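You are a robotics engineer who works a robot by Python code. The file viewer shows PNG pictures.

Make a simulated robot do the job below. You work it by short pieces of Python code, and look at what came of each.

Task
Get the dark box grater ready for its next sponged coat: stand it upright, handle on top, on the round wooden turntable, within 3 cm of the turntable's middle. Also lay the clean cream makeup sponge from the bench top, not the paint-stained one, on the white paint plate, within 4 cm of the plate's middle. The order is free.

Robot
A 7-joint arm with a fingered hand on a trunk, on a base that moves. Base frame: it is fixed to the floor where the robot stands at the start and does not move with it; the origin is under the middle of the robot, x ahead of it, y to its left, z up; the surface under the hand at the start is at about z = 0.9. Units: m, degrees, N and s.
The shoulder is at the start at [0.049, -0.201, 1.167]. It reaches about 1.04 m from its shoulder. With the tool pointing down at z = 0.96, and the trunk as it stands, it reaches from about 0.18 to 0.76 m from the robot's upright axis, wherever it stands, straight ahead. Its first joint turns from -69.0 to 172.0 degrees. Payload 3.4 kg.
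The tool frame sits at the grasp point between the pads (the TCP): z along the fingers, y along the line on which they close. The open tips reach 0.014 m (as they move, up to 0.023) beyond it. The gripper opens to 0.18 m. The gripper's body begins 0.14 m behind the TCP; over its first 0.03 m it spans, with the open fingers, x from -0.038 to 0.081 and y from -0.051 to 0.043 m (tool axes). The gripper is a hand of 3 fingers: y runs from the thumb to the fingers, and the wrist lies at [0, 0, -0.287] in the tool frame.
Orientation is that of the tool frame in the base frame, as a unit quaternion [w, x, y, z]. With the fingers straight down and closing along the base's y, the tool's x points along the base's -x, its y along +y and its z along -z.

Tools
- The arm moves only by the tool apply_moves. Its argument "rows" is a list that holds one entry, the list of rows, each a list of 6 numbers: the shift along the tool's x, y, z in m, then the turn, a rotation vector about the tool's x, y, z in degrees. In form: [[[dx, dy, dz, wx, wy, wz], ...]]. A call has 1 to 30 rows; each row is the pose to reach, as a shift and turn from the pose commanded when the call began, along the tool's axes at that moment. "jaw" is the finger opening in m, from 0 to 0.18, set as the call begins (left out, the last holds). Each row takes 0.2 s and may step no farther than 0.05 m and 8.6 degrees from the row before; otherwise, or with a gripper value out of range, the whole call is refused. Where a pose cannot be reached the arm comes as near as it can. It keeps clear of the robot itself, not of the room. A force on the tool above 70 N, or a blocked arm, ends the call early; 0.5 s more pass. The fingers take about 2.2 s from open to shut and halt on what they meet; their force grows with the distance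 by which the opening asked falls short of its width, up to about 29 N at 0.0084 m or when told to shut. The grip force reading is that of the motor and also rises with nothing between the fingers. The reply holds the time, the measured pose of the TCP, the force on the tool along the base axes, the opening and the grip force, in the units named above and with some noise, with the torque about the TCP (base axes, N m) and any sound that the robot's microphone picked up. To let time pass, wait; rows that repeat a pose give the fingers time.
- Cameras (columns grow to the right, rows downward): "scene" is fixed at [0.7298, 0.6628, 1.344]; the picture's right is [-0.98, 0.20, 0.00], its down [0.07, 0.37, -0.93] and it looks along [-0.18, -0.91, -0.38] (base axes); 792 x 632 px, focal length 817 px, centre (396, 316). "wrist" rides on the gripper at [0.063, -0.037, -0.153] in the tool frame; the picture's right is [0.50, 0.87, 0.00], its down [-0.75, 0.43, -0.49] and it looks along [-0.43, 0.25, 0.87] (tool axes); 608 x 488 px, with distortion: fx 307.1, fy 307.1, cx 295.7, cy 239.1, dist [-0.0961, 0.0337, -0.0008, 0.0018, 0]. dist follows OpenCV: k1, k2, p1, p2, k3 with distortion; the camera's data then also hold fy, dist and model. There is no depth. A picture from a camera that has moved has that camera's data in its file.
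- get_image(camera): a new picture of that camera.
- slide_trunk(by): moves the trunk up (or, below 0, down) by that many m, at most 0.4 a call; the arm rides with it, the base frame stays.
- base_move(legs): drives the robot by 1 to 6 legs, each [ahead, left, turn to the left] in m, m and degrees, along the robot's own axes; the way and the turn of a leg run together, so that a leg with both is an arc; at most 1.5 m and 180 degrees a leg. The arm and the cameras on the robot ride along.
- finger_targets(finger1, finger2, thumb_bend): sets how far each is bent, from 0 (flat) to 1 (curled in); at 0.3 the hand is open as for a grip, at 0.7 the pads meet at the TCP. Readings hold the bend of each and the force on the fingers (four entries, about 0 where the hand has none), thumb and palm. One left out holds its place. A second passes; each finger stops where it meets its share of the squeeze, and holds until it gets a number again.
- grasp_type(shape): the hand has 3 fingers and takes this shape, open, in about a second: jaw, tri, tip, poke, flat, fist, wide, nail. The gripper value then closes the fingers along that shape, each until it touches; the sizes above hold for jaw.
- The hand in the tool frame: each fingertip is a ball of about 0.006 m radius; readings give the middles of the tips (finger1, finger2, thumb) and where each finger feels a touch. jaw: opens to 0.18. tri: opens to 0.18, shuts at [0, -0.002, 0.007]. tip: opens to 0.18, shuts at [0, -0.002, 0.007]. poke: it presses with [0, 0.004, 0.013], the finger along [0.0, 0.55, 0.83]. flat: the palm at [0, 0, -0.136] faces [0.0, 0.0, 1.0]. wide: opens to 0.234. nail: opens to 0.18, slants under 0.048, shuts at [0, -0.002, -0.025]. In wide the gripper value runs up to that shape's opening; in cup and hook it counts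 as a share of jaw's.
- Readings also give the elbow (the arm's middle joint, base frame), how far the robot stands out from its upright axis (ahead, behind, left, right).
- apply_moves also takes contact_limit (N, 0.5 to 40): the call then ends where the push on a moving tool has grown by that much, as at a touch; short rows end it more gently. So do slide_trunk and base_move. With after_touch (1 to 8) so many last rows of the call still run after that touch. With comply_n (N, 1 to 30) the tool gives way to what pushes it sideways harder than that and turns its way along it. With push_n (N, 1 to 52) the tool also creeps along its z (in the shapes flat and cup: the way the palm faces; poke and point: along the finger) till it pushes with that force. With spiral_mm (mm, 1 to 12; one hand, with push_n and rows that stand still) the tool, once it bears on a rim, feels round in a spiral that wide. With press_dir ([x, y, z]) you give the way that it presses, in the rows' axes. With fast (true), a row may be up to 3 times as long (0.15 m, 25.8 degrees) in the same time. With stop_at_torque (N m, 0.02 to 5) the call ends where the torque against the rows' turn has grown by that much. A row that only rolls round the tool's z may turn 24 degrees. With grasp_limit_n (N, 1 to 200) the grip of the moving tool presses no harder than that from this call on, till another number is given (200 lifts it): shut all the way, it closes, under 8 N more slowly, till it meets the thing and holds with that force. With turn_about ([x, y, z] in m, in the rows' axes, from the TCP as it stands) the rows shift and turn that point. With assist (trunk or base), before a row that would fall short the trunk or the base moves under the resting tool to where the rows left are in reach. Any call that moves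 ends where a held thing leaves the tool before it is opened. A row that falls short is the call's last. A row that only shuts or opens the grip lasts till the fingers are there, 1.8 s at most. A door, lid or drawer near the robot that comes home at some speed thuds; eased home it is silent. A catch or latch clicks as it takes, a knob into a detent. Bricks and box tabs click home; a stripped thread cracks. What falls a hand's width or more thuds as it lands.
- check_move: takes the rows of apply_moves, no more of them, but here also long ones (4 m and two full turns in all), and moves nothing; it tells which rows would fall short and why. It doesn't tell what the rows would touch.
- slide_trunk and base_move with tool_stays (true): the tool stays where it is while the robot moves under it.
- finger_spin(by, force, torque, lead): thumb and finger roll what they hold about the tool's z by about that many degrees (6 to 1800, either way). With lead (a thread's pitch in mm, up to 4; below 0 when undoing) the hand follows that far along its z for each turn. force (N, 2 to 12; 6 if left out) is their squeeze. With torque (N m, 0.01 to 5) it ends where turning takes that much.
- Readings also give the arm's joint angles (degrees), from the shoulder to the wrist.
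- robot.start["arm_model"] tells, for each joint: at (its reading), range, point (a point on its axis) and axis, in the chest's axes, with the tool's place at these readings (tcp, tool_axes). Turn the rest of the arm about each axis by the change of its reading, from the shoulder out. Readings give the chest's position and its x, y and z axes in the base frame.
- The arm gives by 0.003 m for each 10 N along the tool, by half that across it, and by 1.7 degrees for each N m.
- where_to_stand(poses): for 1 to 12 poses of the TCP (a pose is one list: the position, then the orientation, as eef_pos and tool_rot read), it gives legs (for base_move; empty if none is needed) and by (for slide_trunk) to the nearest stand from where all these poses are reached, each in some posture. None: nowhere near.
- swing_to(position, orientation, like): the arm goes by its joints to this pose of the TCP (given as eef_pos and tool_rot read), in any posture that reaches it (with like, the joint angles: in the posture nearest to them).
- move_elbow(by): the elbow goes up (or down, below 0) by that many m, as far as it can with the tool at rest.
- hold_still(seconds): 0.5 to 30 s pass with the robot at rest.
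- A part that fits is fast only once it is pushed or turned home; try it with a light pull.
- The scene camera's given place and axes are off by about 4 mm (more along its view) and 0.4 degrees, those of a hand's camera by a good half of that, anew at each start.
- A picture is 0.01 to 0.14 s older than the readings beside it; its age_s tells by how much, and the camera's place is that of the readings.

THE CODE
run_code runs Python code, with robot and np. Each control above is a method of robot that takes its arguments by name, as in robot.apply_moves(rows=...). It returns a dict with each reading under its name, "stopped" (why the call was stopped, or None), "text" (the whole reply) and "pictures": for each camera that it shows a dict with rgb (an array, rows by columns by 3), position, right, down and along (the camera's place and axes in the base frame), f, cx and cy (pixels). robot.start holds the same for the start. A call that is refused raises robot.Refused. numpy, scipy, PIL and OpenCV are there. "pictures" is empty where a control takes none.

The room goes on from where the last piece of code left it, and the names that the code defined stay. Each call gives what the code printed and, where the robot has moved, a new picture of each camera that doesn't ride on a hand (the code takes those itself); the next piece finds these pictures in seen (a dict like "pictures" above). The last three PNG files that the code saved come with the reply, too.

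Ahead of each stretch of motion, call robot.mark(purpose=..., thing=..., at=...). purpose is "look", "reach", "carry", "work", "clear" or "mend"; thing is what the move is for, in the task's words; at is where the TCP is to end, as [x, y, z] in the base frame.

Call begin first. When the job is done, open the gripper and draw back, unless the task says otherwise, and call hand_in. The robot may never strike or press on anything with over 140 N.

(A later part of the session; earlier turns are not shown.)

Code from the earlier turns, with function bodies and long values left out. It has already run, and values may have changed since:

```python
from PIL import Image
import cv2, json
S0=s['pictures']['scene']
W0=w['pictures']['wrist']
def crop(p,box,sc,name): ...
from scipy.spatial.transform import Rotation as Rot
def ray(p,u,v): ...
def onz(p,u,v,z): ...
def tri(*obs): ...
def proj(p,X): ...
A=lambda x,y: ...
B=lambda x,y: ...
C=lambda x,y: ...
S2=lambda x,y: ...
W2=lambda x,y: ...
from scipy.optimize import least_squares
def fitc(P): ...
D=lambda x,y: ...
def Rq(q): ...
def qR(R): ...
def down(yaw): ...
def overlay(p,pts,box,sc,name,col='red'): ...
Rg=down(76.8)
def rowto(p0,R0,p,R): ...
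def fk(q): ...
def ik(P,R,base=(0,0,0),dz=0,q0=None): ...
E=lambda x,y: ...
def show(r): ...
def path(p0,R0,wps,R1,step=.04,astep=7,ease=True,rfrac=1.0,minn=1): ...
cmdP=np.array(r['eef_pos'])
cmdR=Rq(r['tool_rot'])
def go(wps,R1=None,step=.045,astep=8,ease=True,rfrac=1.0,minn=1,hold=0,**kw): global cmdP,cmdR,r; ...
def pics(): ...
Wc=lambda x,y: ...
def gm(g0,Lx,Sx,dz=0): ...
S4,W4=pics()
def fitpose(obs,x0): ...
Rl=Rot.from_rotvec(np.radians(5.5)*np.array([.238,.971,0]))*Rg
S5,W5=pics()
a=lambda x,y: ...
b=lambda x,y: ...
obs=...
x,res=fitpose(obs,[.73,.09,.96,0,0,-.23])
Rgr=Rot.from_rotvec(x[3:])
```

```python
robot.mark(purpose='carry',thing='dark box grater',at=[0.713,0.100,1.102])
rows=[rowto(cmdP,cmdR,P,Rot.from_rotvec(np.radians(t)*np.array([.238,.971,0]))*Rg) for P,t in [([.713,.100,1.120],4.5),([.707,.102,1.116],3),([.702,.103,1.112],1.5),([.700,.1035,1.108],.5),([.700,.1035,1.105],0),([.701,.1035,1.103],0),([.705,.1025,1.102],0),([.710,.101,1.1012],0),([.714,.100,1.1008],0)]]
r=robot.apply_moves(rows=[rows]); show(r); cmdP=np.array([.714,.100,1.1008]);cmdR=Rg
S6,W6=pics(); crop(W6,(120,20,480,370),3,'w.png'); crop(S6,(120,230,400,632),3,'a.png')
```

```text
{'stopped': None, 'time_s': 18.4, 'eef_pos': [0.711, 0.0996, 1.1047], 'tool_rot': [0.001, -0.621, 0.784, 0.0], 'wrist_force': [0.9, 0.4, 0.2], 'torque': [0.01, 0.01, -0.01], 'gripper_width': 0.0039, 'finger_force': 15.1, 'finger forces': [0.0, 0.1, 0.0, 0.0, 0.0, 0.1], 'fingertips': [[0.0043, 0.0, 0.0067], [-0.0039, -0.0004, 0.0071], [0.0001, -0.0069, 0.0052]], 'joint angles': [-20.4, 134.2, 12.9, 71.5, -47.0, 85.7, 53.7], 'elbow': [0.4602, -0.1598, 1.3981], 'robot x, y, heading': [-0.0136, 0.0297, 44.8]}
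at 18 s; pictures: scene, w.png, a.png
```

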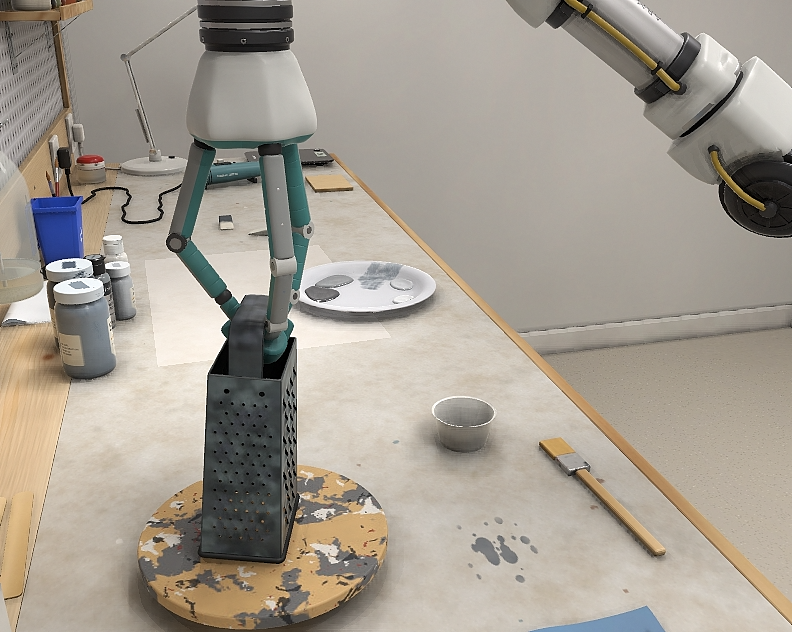

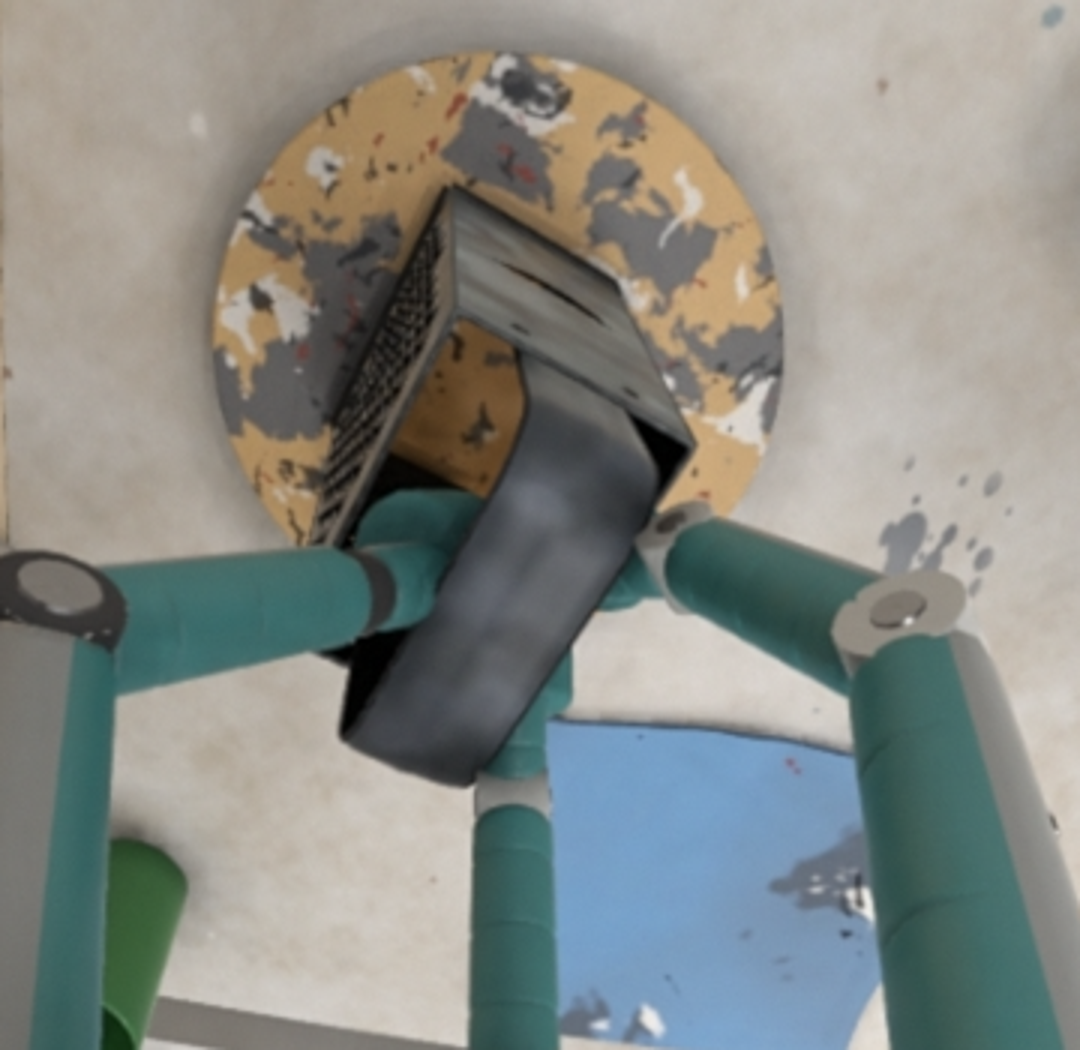

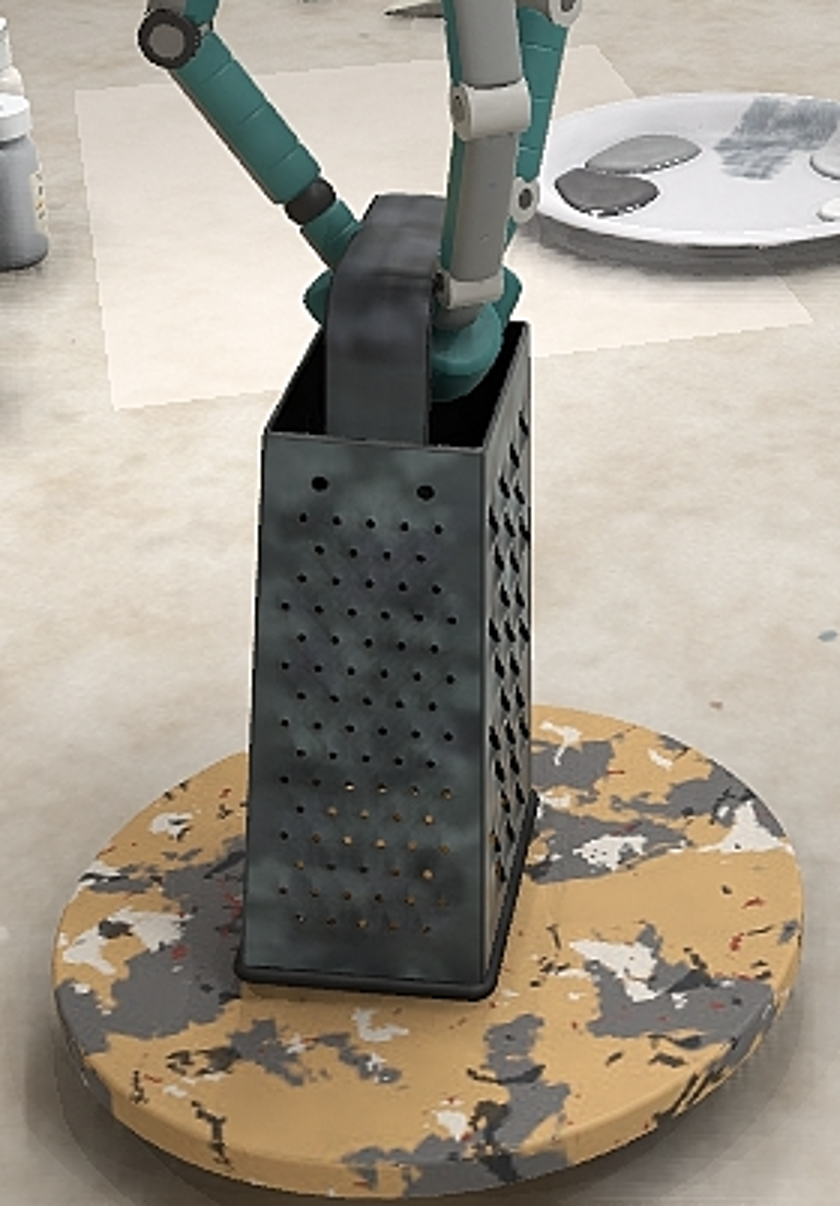

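```python
robot.mark(purpose='clear',thing='dark box grater',at=[0.725,0.098,1.175])
rows=[rowto(cmdP,cmdR,P,Rg) for P in [[.718,.099,1.101],[.722,.098,1.102],[.724,.098,1.105],[.725,.098,1.109],[.725,.098,1.114],[.725,.098,1.122],[.725,.098,1.136],[.725,.098,1.158],[.725,.098,1.175]]]
r=robot.apply_moves(rows=[rows],jaw=0.07); show(r); cmdP=np.array([.725,.098,1.175])
S7,W7=pics(); crop(W7,(120,20,480,370),3,'w.png'); crop(S7,(120,230,400,632),3,'a.png')
```

```text
{'stopped': None, 'time_s': 20.7, 'eef_pos': [0.7233, 0.0979, 1.1773], 'tool_rot': [0.002, -0.621, 0.784, 0.0], 'wrist_force': [-0.1, -0.1, -0.2], 'torque': [0.0, 0.0, 0.0], 'gripper_width': 0.0699, 'finger_force': 0.1, 'finger forces': [0.0, 0.0, 0.0, 0.1, 0.0, 0.0], 'fingertips': [[0.0366, 0.0218, 0.0071], [-0.037, 0.0209, 0.0073], [0.0009, -0.0413, 0.0069]], 'joint angles': [-20.7, 138.8, 13.7, 60.2, -43.3, 94.5, 48.2], 'elbow': [0.4532, -0.1389, 1.417], 'robot x, y, heading': [-0.0136, 0.0297, 44.8]}
at 21 s; pictures: scene, w.png, a.png
```

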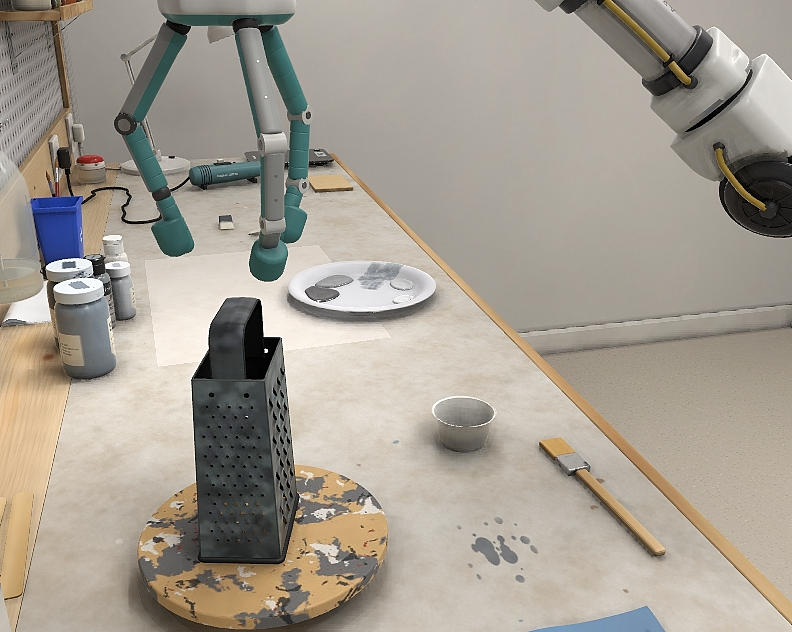

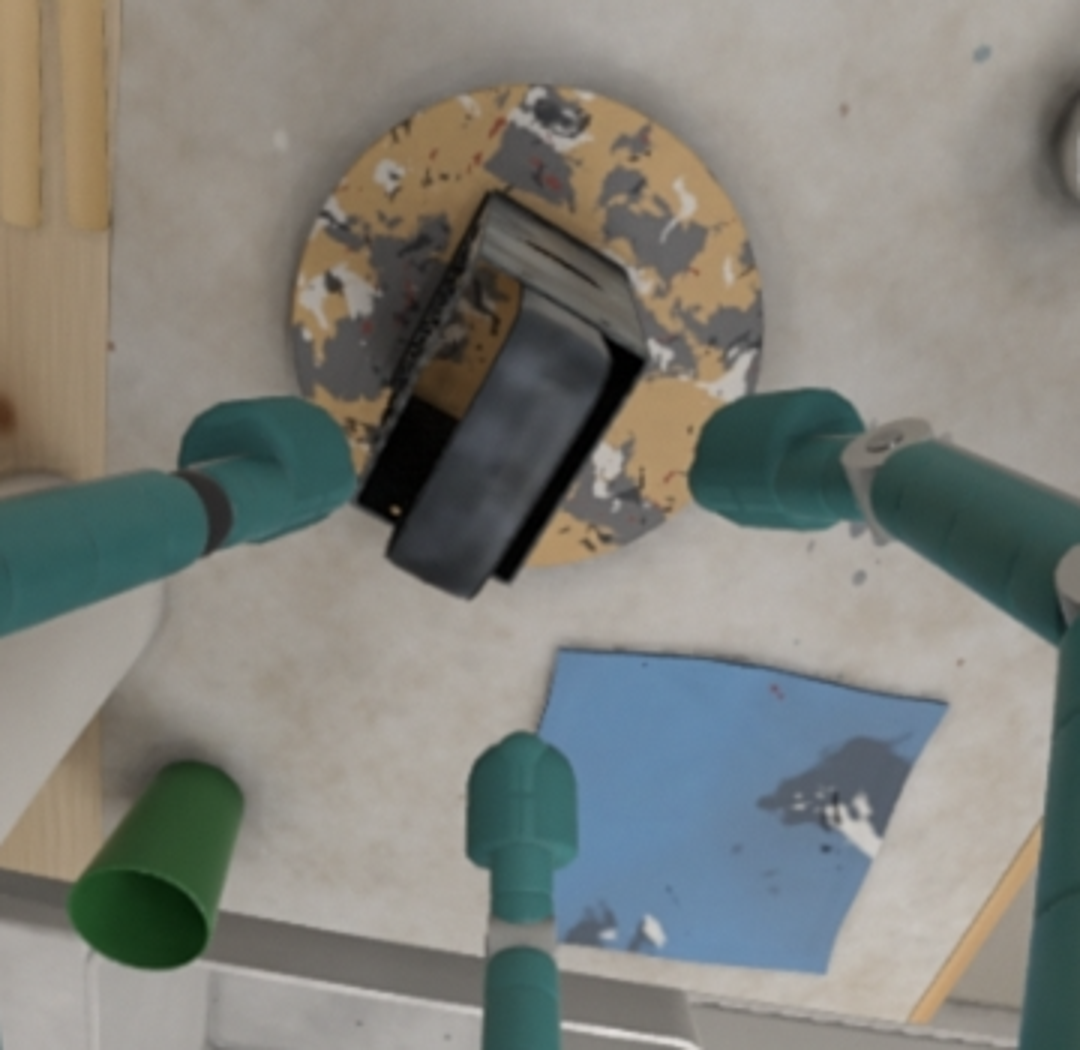

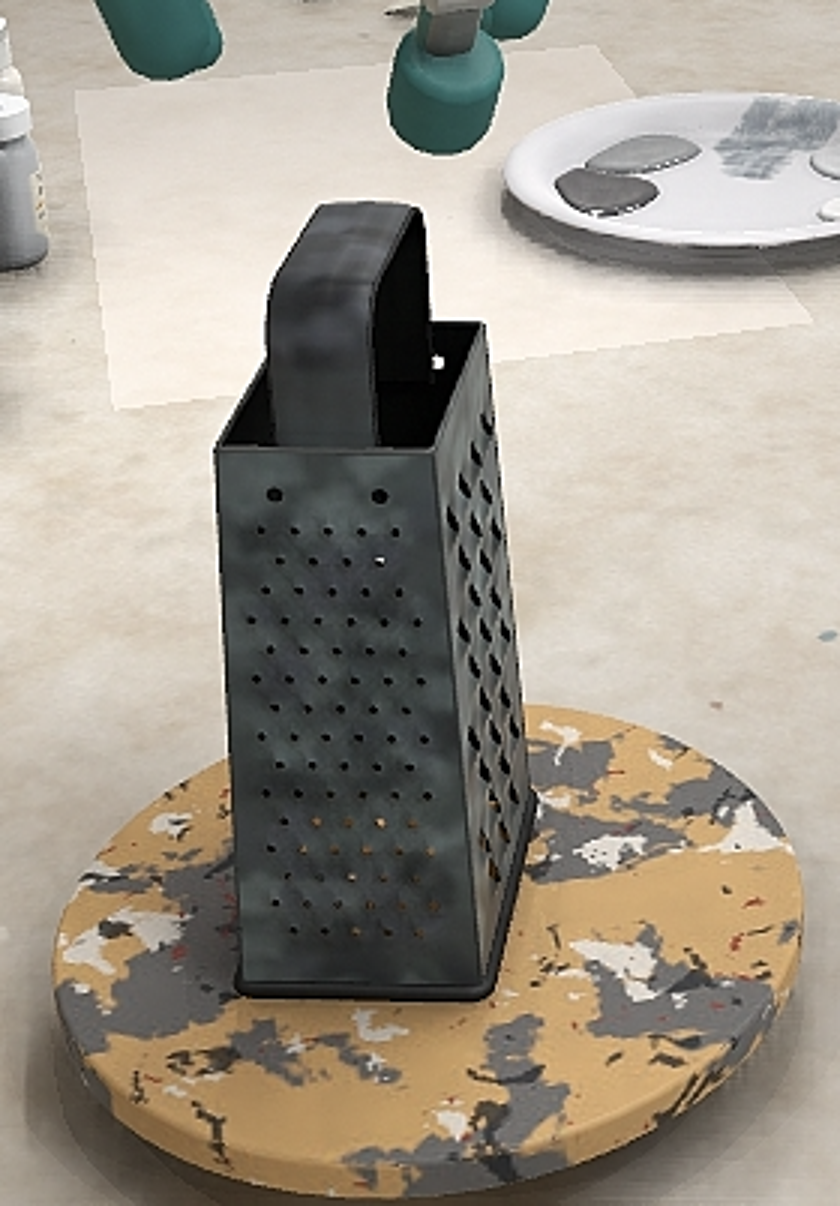

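```python
a=lambda x,y:(S7,120+x/3-.5,230+y/3-.5)
b=lambda x,y:(W7,120+x/3-.5,20+y/3-.5)
print('scene base',(onz(*a(236,990),.933)+onz(*a(538,795),.933))/2, 'tt',fitc(np.array([onz(*a(*q),.93) for q in [(53,975),(75,890),(150,808),(225,760),(540,705),(640,725),(740,785),(800,890),(790,980),(700,1085),(560,1145),(400,1165),(230,1140),(100,1070)]])))
print('wrist top',(onz(*b(645,360),1.085)+onz(*b(355,503),1.085))/2,'tt',fitc(np.array([onz(*b(*q),.93) for q in [(292,320),(310,230),(370,145),(450,97),(540,83),(630,104),(710,165),(755,250),(763,330),(660,527),(560,565)]])))
Rs=down(10)
for base in [(0.01,-.38,45),(0.01,-.42,45),(0.01,-.48,45)]:
    print(base,[ik(np.array(P),Rs,base,0,np.array(r['joint angles'])) for P in ([.675,-.868,.915],[.675,-.868,1.0],[.545,-.502,.93],[.545,-.502,1.0])])
```

```text
scene base [0.7367 0.0956 0.933 ] tt (array([0.7256, 0.1014, 0.1001]), np.float64(0.0032615315342452433))
wrist top [0.7333 0.0987 1.085 ] tt (array([0.723 , 0.1032, 0.1006]), np.float64(0.0011128879678566628))
(0.01, -0.38, 45) [(array([ 25., 127., -86.,  72., -26.,  59.,  52.]), np.float64(0.0)), (array([ 30., 131., -79.,  68., -35.,  71.,  56.]), np.float64(0.0)), (array([ 10., 147., -49., 125., -41.,  39., 106.]), np.float64(0.0)), (array([ 21., 147., -44., 122., -43.,  55., 110.]), np.float64(0.0))]
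(0.01, -0.42, 45) [(array([ 22., 129., -82.,  79., -28.,  56.,  57.]), np.float64(0.0)), (array([ 28., 134., -76.,  74., -34.,  68.,  60.]), np.float64(0.0)), (array([  5., 147., -41., 125., -40.,  39., 112.]), np.float64(0.0)), (array([ 16., 147., -38., 122., -42.,  54., 115.]), np.float64(0.0))]
(0.01, -0.48, 45) [(array([ 18., 132., -76.,  86., -30.,  53.,  64.]), np.float64(0.0)), (array([ 24., 136., -71.,  83., -35.,  65.,  67.]), np.float64(0.0)), (array([ -2., 147., -29., 124., -40.,  40., 121.]), np.float64(0.0)), (array([  8., 147., -27., 121., -39.,  53., 122.]), np.float64(0.0))]
at 21 s; pictures: none, as the robot has not moved
```

```python
robot.mark(purpose='reach',thing='clean cream makeup sponge',at=[0.675,-0.866,0.915])
d=Rot.from_euler('z',-44.8,degrees=True).apply([.02,-.40,0])
r=robot.base_move(legs=[[float(d[0]),float(d[1]),0]]); show(r)
cmdP=np.array(r['eef_pos']);cmdR=Rq(r['tool_rot'])
print(robot.check_move(rows=[[rowto(cmdP,cmdR,P,Rs) for P in ([.675,-.866,1.0],[.675,-.866,.915],[.675,-.866,.98],[.545,-.502,.98],[.545,-.502,.925],[.545,-.502,1.08])]])['text'])
S8,W8=pics(); crop(W8,(0,0,608,488),2,'w.png')
```

```text
{'stopped': None, 'time_s': 23.7, 'eef_pos': [0.7424, -0.2972, 1.1776], 'tool_rot': [0.001, -0.622, 0.783, -0.001], 'wrist_force': [-0.8, 0.4, 0.2], 'torque': [0.01, 0.0, 0.06], 'gripper_width': 0.0699, 'finger_force': 0.1, 'finger forces': [0.0, 0.0, 0.0, 0.0, 0.0, 0.0], 'fingertips': [[0.0366, 0.0218, 0.0071], [-0.037, 0.0209, 0.0073], [0.0009, -0.0413, 0.0069]], 'joint angles': [-20.6, 138.7, 13.7, 60.4, -43.3, 94.4, 48.3], 'elbow': [0.4699, -0.5338, 1.4144], 'robot x, y, heading': [0.0051, -0.3628, 45.1]}
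every row is in reach
fingertips at the last pose, as now bent (base frame): [[0.505, -0.487, 1.072], [0.576, -0.474, 1.071], [0.552, -0.542, 1.072]]
at 24 s; pictures: scene, w.png
```

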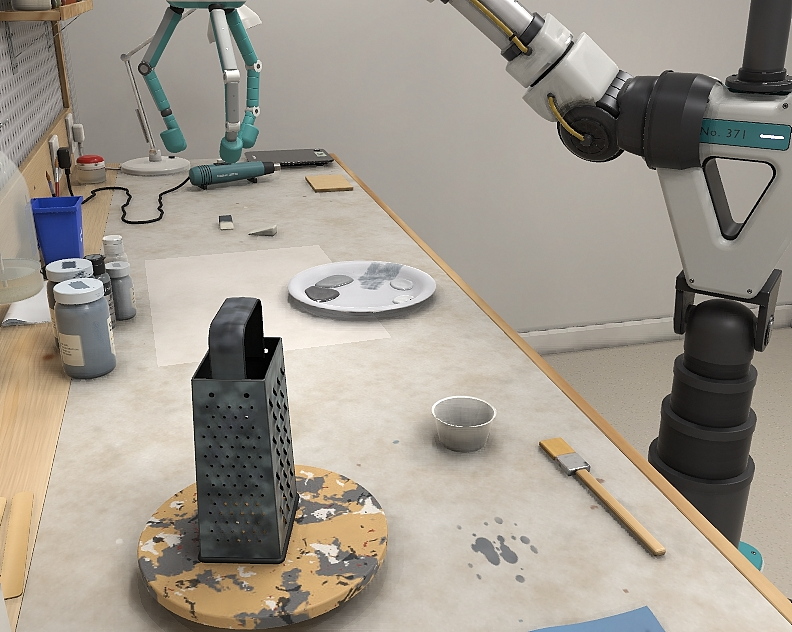

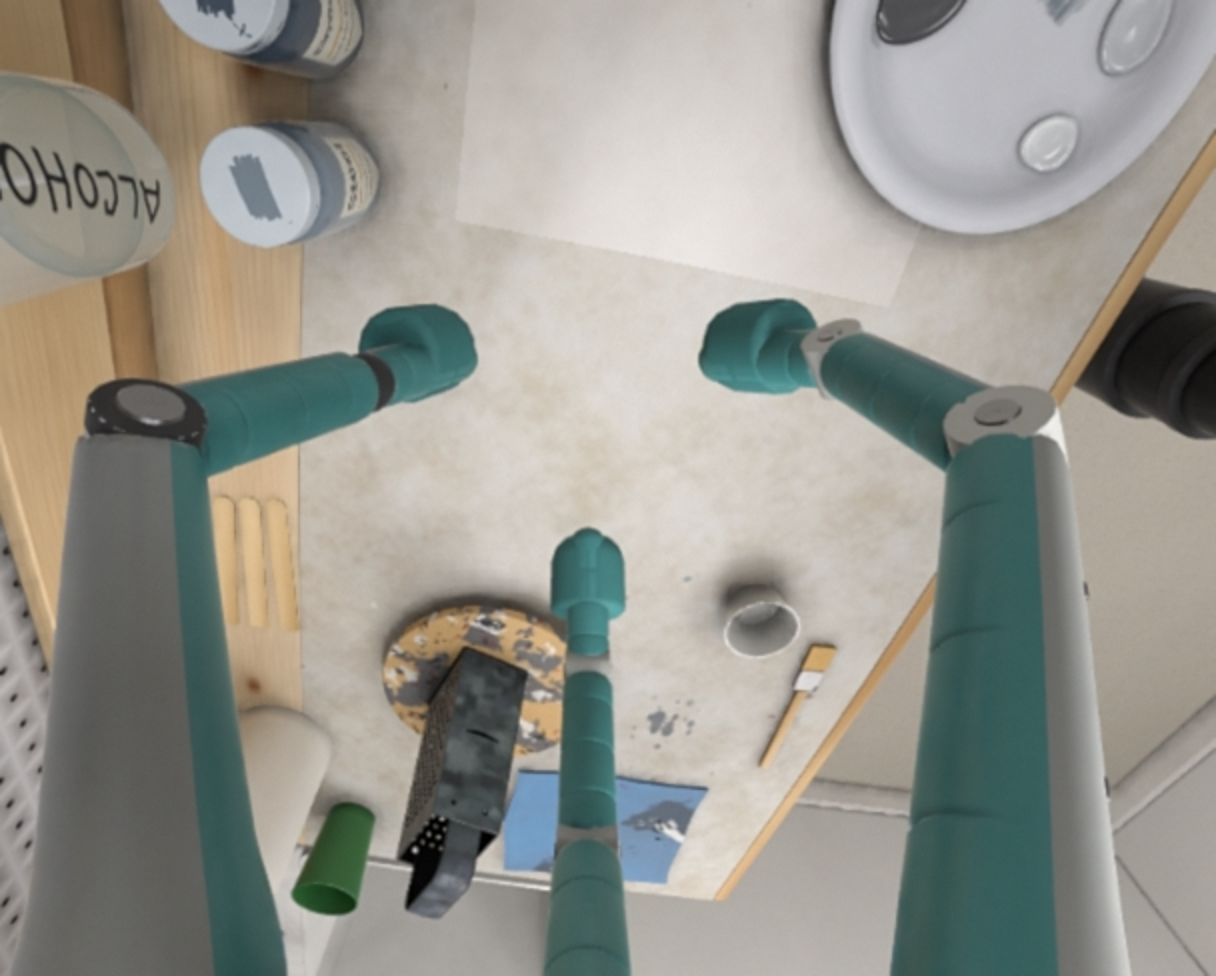

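```python
robot.mark(purpose='reach',thing='clean cream makeup sponge',at=[0.675,-0.866,0.915])
go([[.70,-.65,1.11],[.675,-.866,.98]],Rs,step=.048,jaw=0.06)
S9,W9=pics(); crop(W9,(0,0,608,488),2,'w.png'); crop(S9,(180,130,340,270),6,'a.png'); crop(W9,(220,90,380,230),6,'b.png')
```

```text
{'stopped': None, 'time_s': 28.3, 'eef_pos': [0.6756, -0.8649, 0.9785], 'tool_rot': [0.0, -0.088, 0.996, 0.001], 'wrist_force': [-0.7, -1.4, 0.1], 'torque': [-0.02, 0.01, 0.02], 'gripper_width': 0.0589, 'finger_force': 0.0, 'finger forces': [0.0, 0.0, 0.0, 0.0, 0.1, 0.0], 'fingertips': [[0.0302, 0.0182, 0.0069], [-0.032, 0.0183, 0.0071], [0.0002, -0.036, 0.0086]], 'joint angles': [58.5, 124.9, -74.5, 64.3, -64.9, 84.7, 66.3], 'elbow': [0.3177, -0.8115, 1.2911], 'robot x, y, heading': [0.0049, -0.3627, 45.1]}
at 28 s; pictures: scene, w.png, a.png, b.png
```

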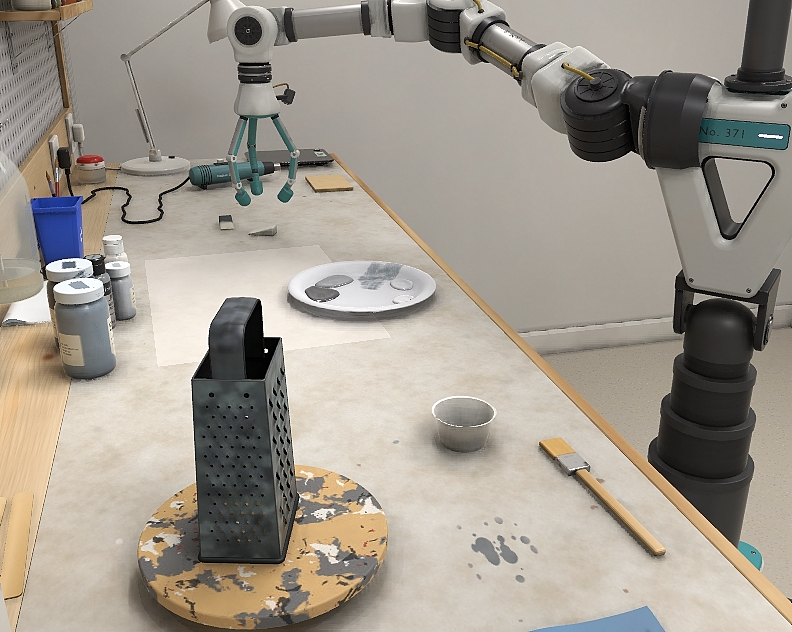

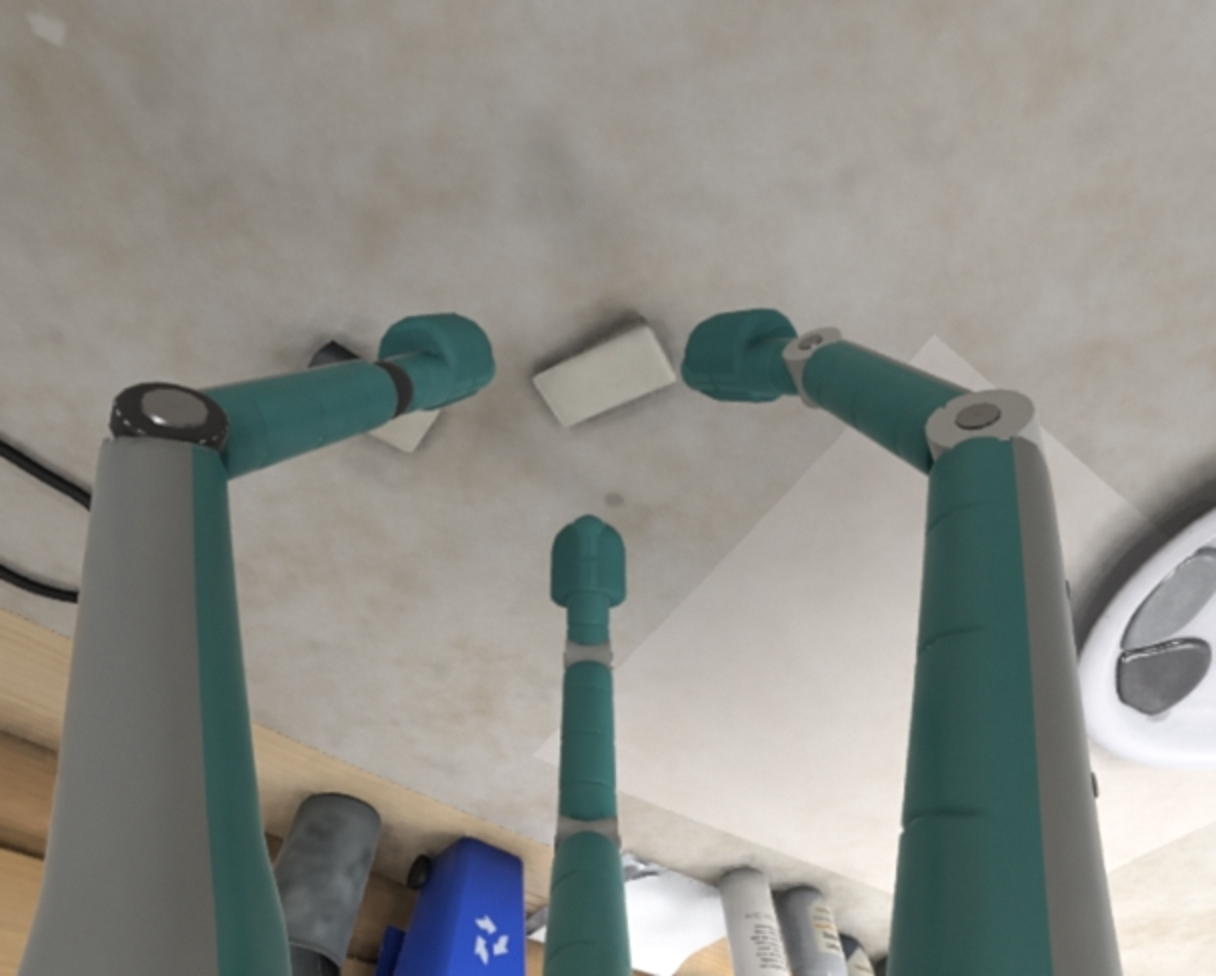

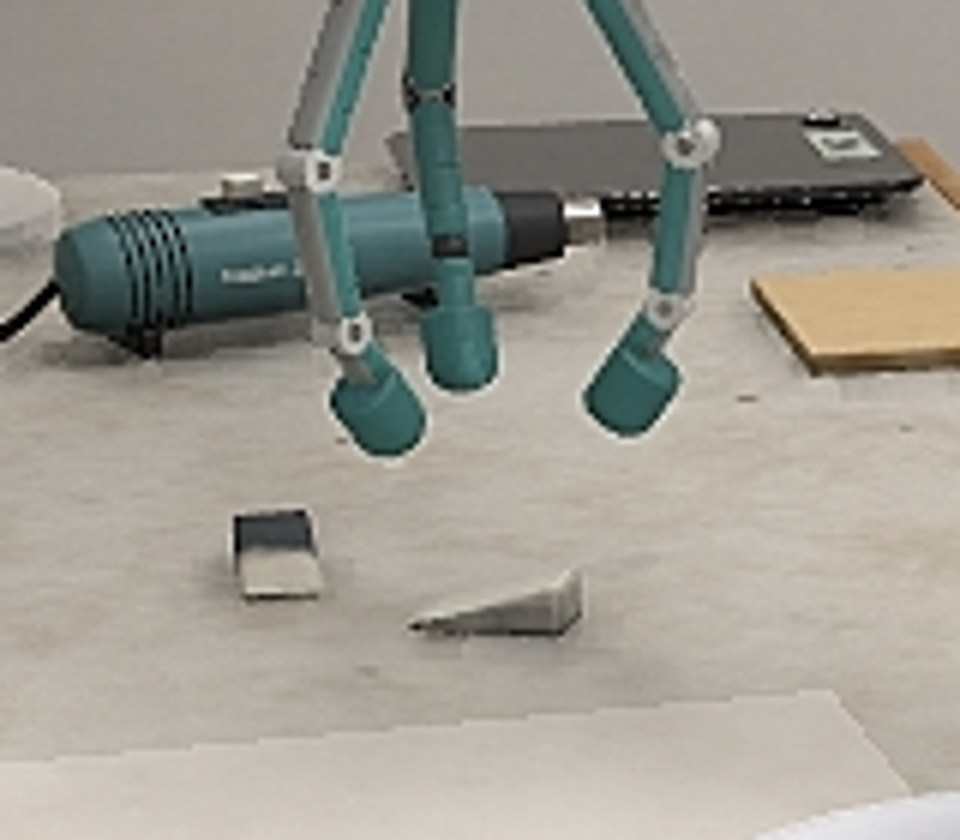

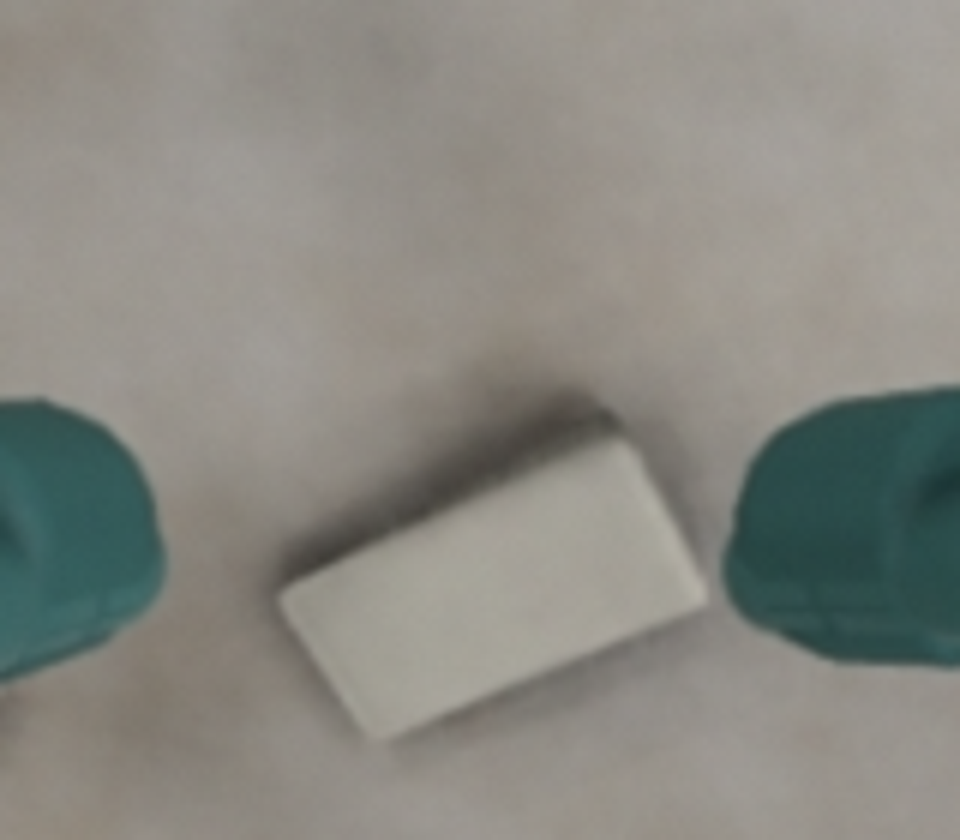

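```python
b=lambda x,y:(W9,220+x/6-.5,90+y/6-.5)
a=lambda x,y:(S9,180+x/6-.5,130+y/6-.5)
print(tri(b(372,745),a(408,626)),tri(b(710,603),a(553,593)),tri(b(626,433),a(575,566)))
c=np.array([onz(*b(277,597),.902),onz(*b(372,745),.902),onz(*b(710,603),.918),onz(*b(626,433),.918)]);print(c, onz(*b(597,398),.9))
thin=c[:2].mean(0);thick=c[2:].mean(0);ax=(thick-thin)[:2];print(thin,thick,np.linalg.norm(ax),np.degrees(np.arctan2(ax[1],ax[0])),np.linalg.norm(c[0]-c[1]),np.linalg.norm(c[2]-c[3]))
print('stained',onz(W9,206,225,.902),onz(W9,166,171,.918))
# top view of the plate
def topview(p,cx,cy,z,h=.13,n=650):
    xs=np.linspace(cx+h,cx-h,n);ys=np.linspace(cy+h,cy-h,n);X,Y=np.meshgrid(xs,ys,indexing='ij')
    uv=proj(p,np.c_[X.ravel(),Y.ravel(),np.full(X.size,z)]).astype(np.float32).reshape(n,n,2)
    return cv2.remap(p['rgb'],uv[...,0],uv[...,1],cv2.INTER_CUBIC)
print('blob',tri((W0,47,82.5),(W8,568,16)),tri((S0,402,299),(W8,524.5,71)),tri((S0,401,284),(W0,47,82.5)))
ims=[topview(p,.545,-.502,.906) for p in (S0,W0,W8)]
for im in ims: cv2.circle(im,(325,325),100,(255,0,0),1);cv2.circle(im,(325,325),3,(255,0,0),1)
Image.fromarray(np.hstack(ims)).save('a.png')
```

```text
(array([ 0.7092, -0.8527,  0.9033]), [0.0032, 0.0032]) (array([ 0.663 , -0.8363,  0.9165]), [0.0041, 0.0041]) (array([ 0.6542, -0.8593,  0.9185]), [0.0046, 0.0046])
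[[ 0.6977 -0.8753  0.902 ]
 [ 0.7063 -0.8523  0.902 ]
 [ 0.6585 -0.8367  0.918 ]
 [ 0.6496 -0.8589  0.918 ]] [ 0.6513 -0.8603  0.9   ]
[ 0.702  -0.8638  0.902 ] [ 0.6541 -0.8478  0.918 ] 0.05051885441039648 161.5715737627612 0.024621578235765523 0.023933171138540824
stained [ 0.7555 -0.8948  0.902 ] [ 0.7274 -0.9423  0.918 ]
blob (array([ 0.4758, -0.5182,  0.9093]), [0.0024, 0.0024]) (array([ 0.494 , -0.4522,  0.909 ]), [0.0037, 0.0037]) (array([ 0.481 , -0.5278,  0.9013]), [0.0022, 0.0022])
at 28 s; pictures: a.png
```

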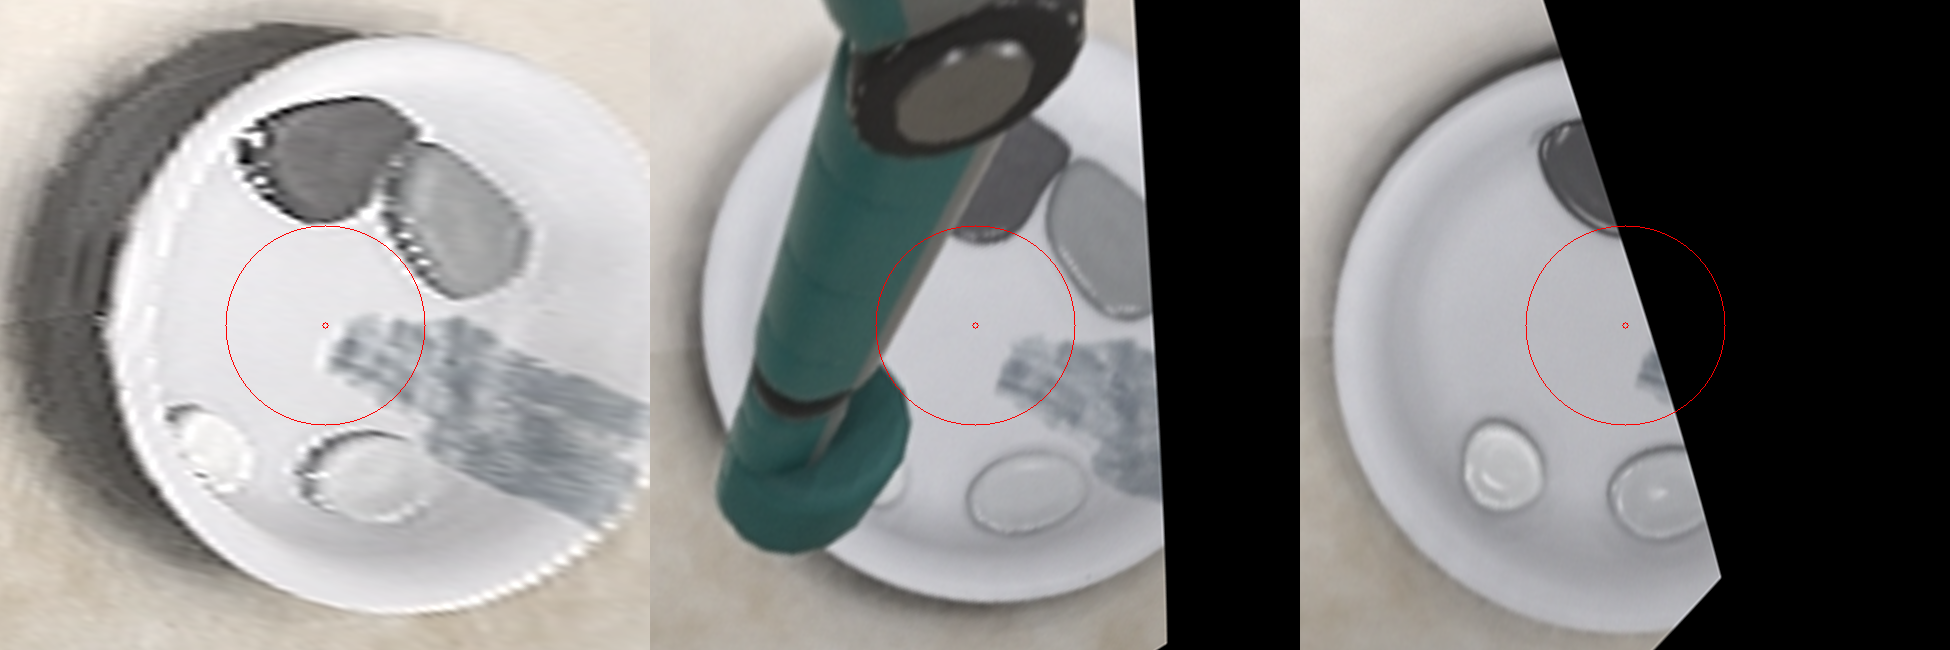

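```python
Rs=down(11.6)
robot.mark(purpose='reach',thing='clean cream makeup sponge',at=[0.6617,-0.8503,0.915])
go([[.663,-.8535,.95],[.661,-.8512,.927]],Rs,step=.02,jaw=0.05)
S10,W10=pics(); 
tips=np.array(r['eef_pos'])+Rq(r['tool_rot']).apply(r['fingertips']);print(tips)
overlay(W10,list(tips)+list(c)+[[*t[:2],.907] for t in tips],(200,120,400,300),5,'b.png'); overlay(S10,tips,(215,180,315,260),9,'a.png')
```

```text
{'stopped': None, 'time_s': 29.6, 'eef_pos': [0.6611, -0.8496, 0.9266], 'tool_rot': [0.0, -0.102, 0.995, 0.0], 'wrist_force': [-0.3, -0.3, -0.1], 'torque': [-0.03, 0.01, 0.02], 'gripper_width': 0.0512, 'finger_force': 0.0, 'finger forces': [0.0, 0.0, 0.0, 0.0, 0.1, 0.0], 'fingertips': [[0.0283, 0.0155, 0.0067], [-0.0273, 0.0157, 0.0078], [-0.0005, -0.0309, 0.0067]], 'joint angles': [63.1, 125.4, -81.6, 71.3, -66.5, 78.7, 68.6], 'elbow': [0.3021, -0.8235, 1.2747], 'robot x, y, heading': [0.005, -0.3627, 45.1]}
[[ 0.6302 -0.8402  0.9199]
 [ 0.6846 -0.8287  0.9188]
 [ 0.6679 -0.8798  0.9199]]
at 30 s; pictures: scene, b.png, a.png
```

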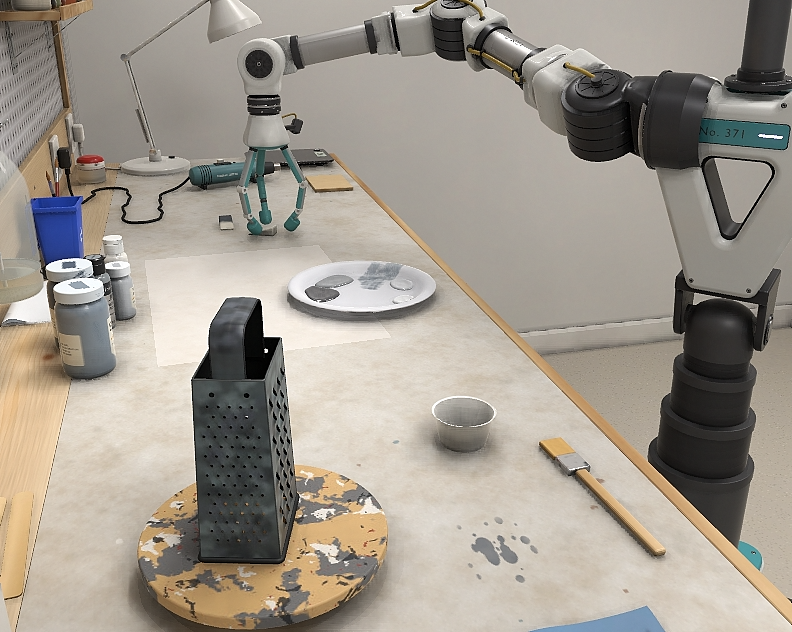

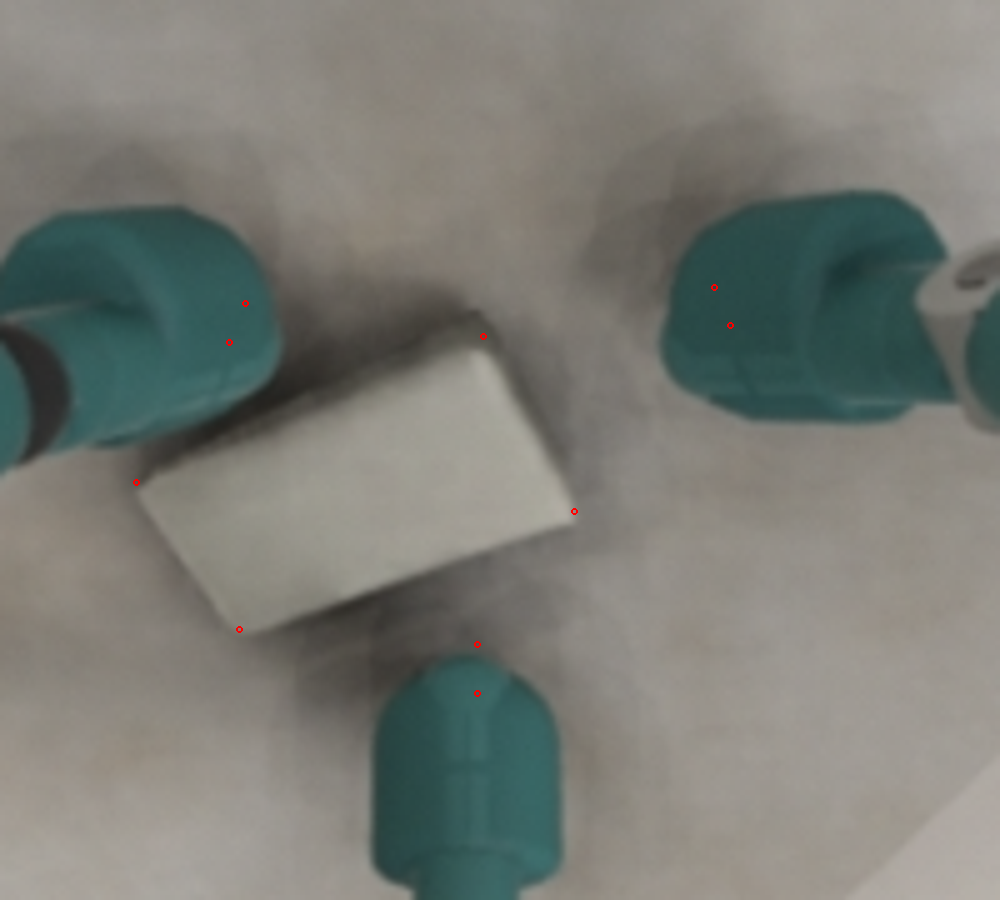

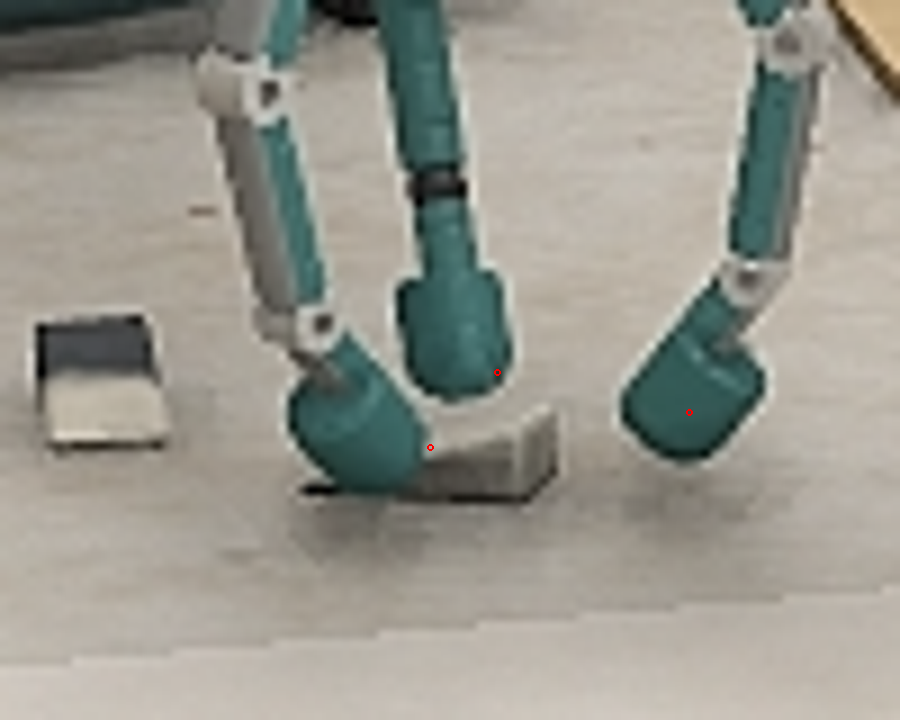

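```python
go([[.658,-.8497,.9195],[.658,-.8497,.9145]],step=.003,ease=False,contact_limit=3)
print(r['text'])
S11,W11=pics(); 
tips=np.array(r['eef_pos'])+Rq(r['tool_rot']).apply(r['fingertips']);print(tips)
overlay(W11,list(tips),(200,120,400,300),5,'b.png'); overlay(S11,tips,(215,180,315,260),9,'a.png')
```

```text
{'stopped': None, 'time_s': 30.9, 'eef_pos': [0.6583, -0.8492, 0.9137], 'tool_rot': [0.0, -0.102, 0.995, 0.0], 'wrist_force': [0.6, 0.8, 1.8], 'torque': [0.0, -0.02, 0.04], 'gripper_width': 0.0512, 'finger_force': 0.0, 'finger forces': [0.3, 1.3, 0.0, 0.0, 0.2, 0.0], 'fingertips': [[0.0283, 0.0155, 0.0067], [-0.0273, 0.0157, 0.0078], [-0.0005, -0.0309, 0.0067]], 'joint angles': [63.7, 125.6, -83.4, 72.5, -66.5, 77.0, 69.0], 'elbow': [0.2993, -0.8228, 1.2776], 'robot x, y, heading': [0.0049, -0.3627, 45.1]}
time_s: 30.9
eef_pos: [0.6583, -0.8492, 0.9137]
tool_rot: [0.0, -0.102, 0.995, 0.0]
wrist_force: [0.6, 0.8, 1.8]
torque: [0.0, -0.02, 0.04]
gripper_width: 0.0512
finger_force: 0.0
shape: jaw
bend: [0.59, 0.59, 0.59]
finger forces: [0.3, 1.3, 0.0, 0.0, 0.2, 0.0]
fingertips: [[0.0283, 0.0155, 0.0067], [-0.0273, 0.0157, 0.0078], [-0.0005, -0.0309, 0.0067]]
touch: [[0.0273, 0.0155, 0.0151], [-0.0272, 0.0147, 0.0133], -]
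joint angles: [63.7, 125.6, -83.4, 72.5, -66.5, 77.0, 69.0]
elbow: [0.2993, -0.8228, 1.2776]
joints allow a turn about the tool's z of: [110.0, -240.0]
trunk travel left (down, up): [-0.274, 0.268]
robot x, y, heading: [0.0049, -0.3627, 45.1]
stands out: [0.285, 0.283, 0.265, 0.895]
chest position: [0.0329, -0.3491, 1.1668]
chest axes: [[0.7004, 0.7071, -0.0972], [-0.71, 0.7042, 0.0072], [0.0735, 0.064, 0.9952]]
[[ 0.6274 -0.8398  0.907 ]
 [ 0.6818 -0.8283  0.9059]
 [ 0.6651 -0.8794  0.907 ]]
at 31 s; pictures: scene, b.png, a.png
```

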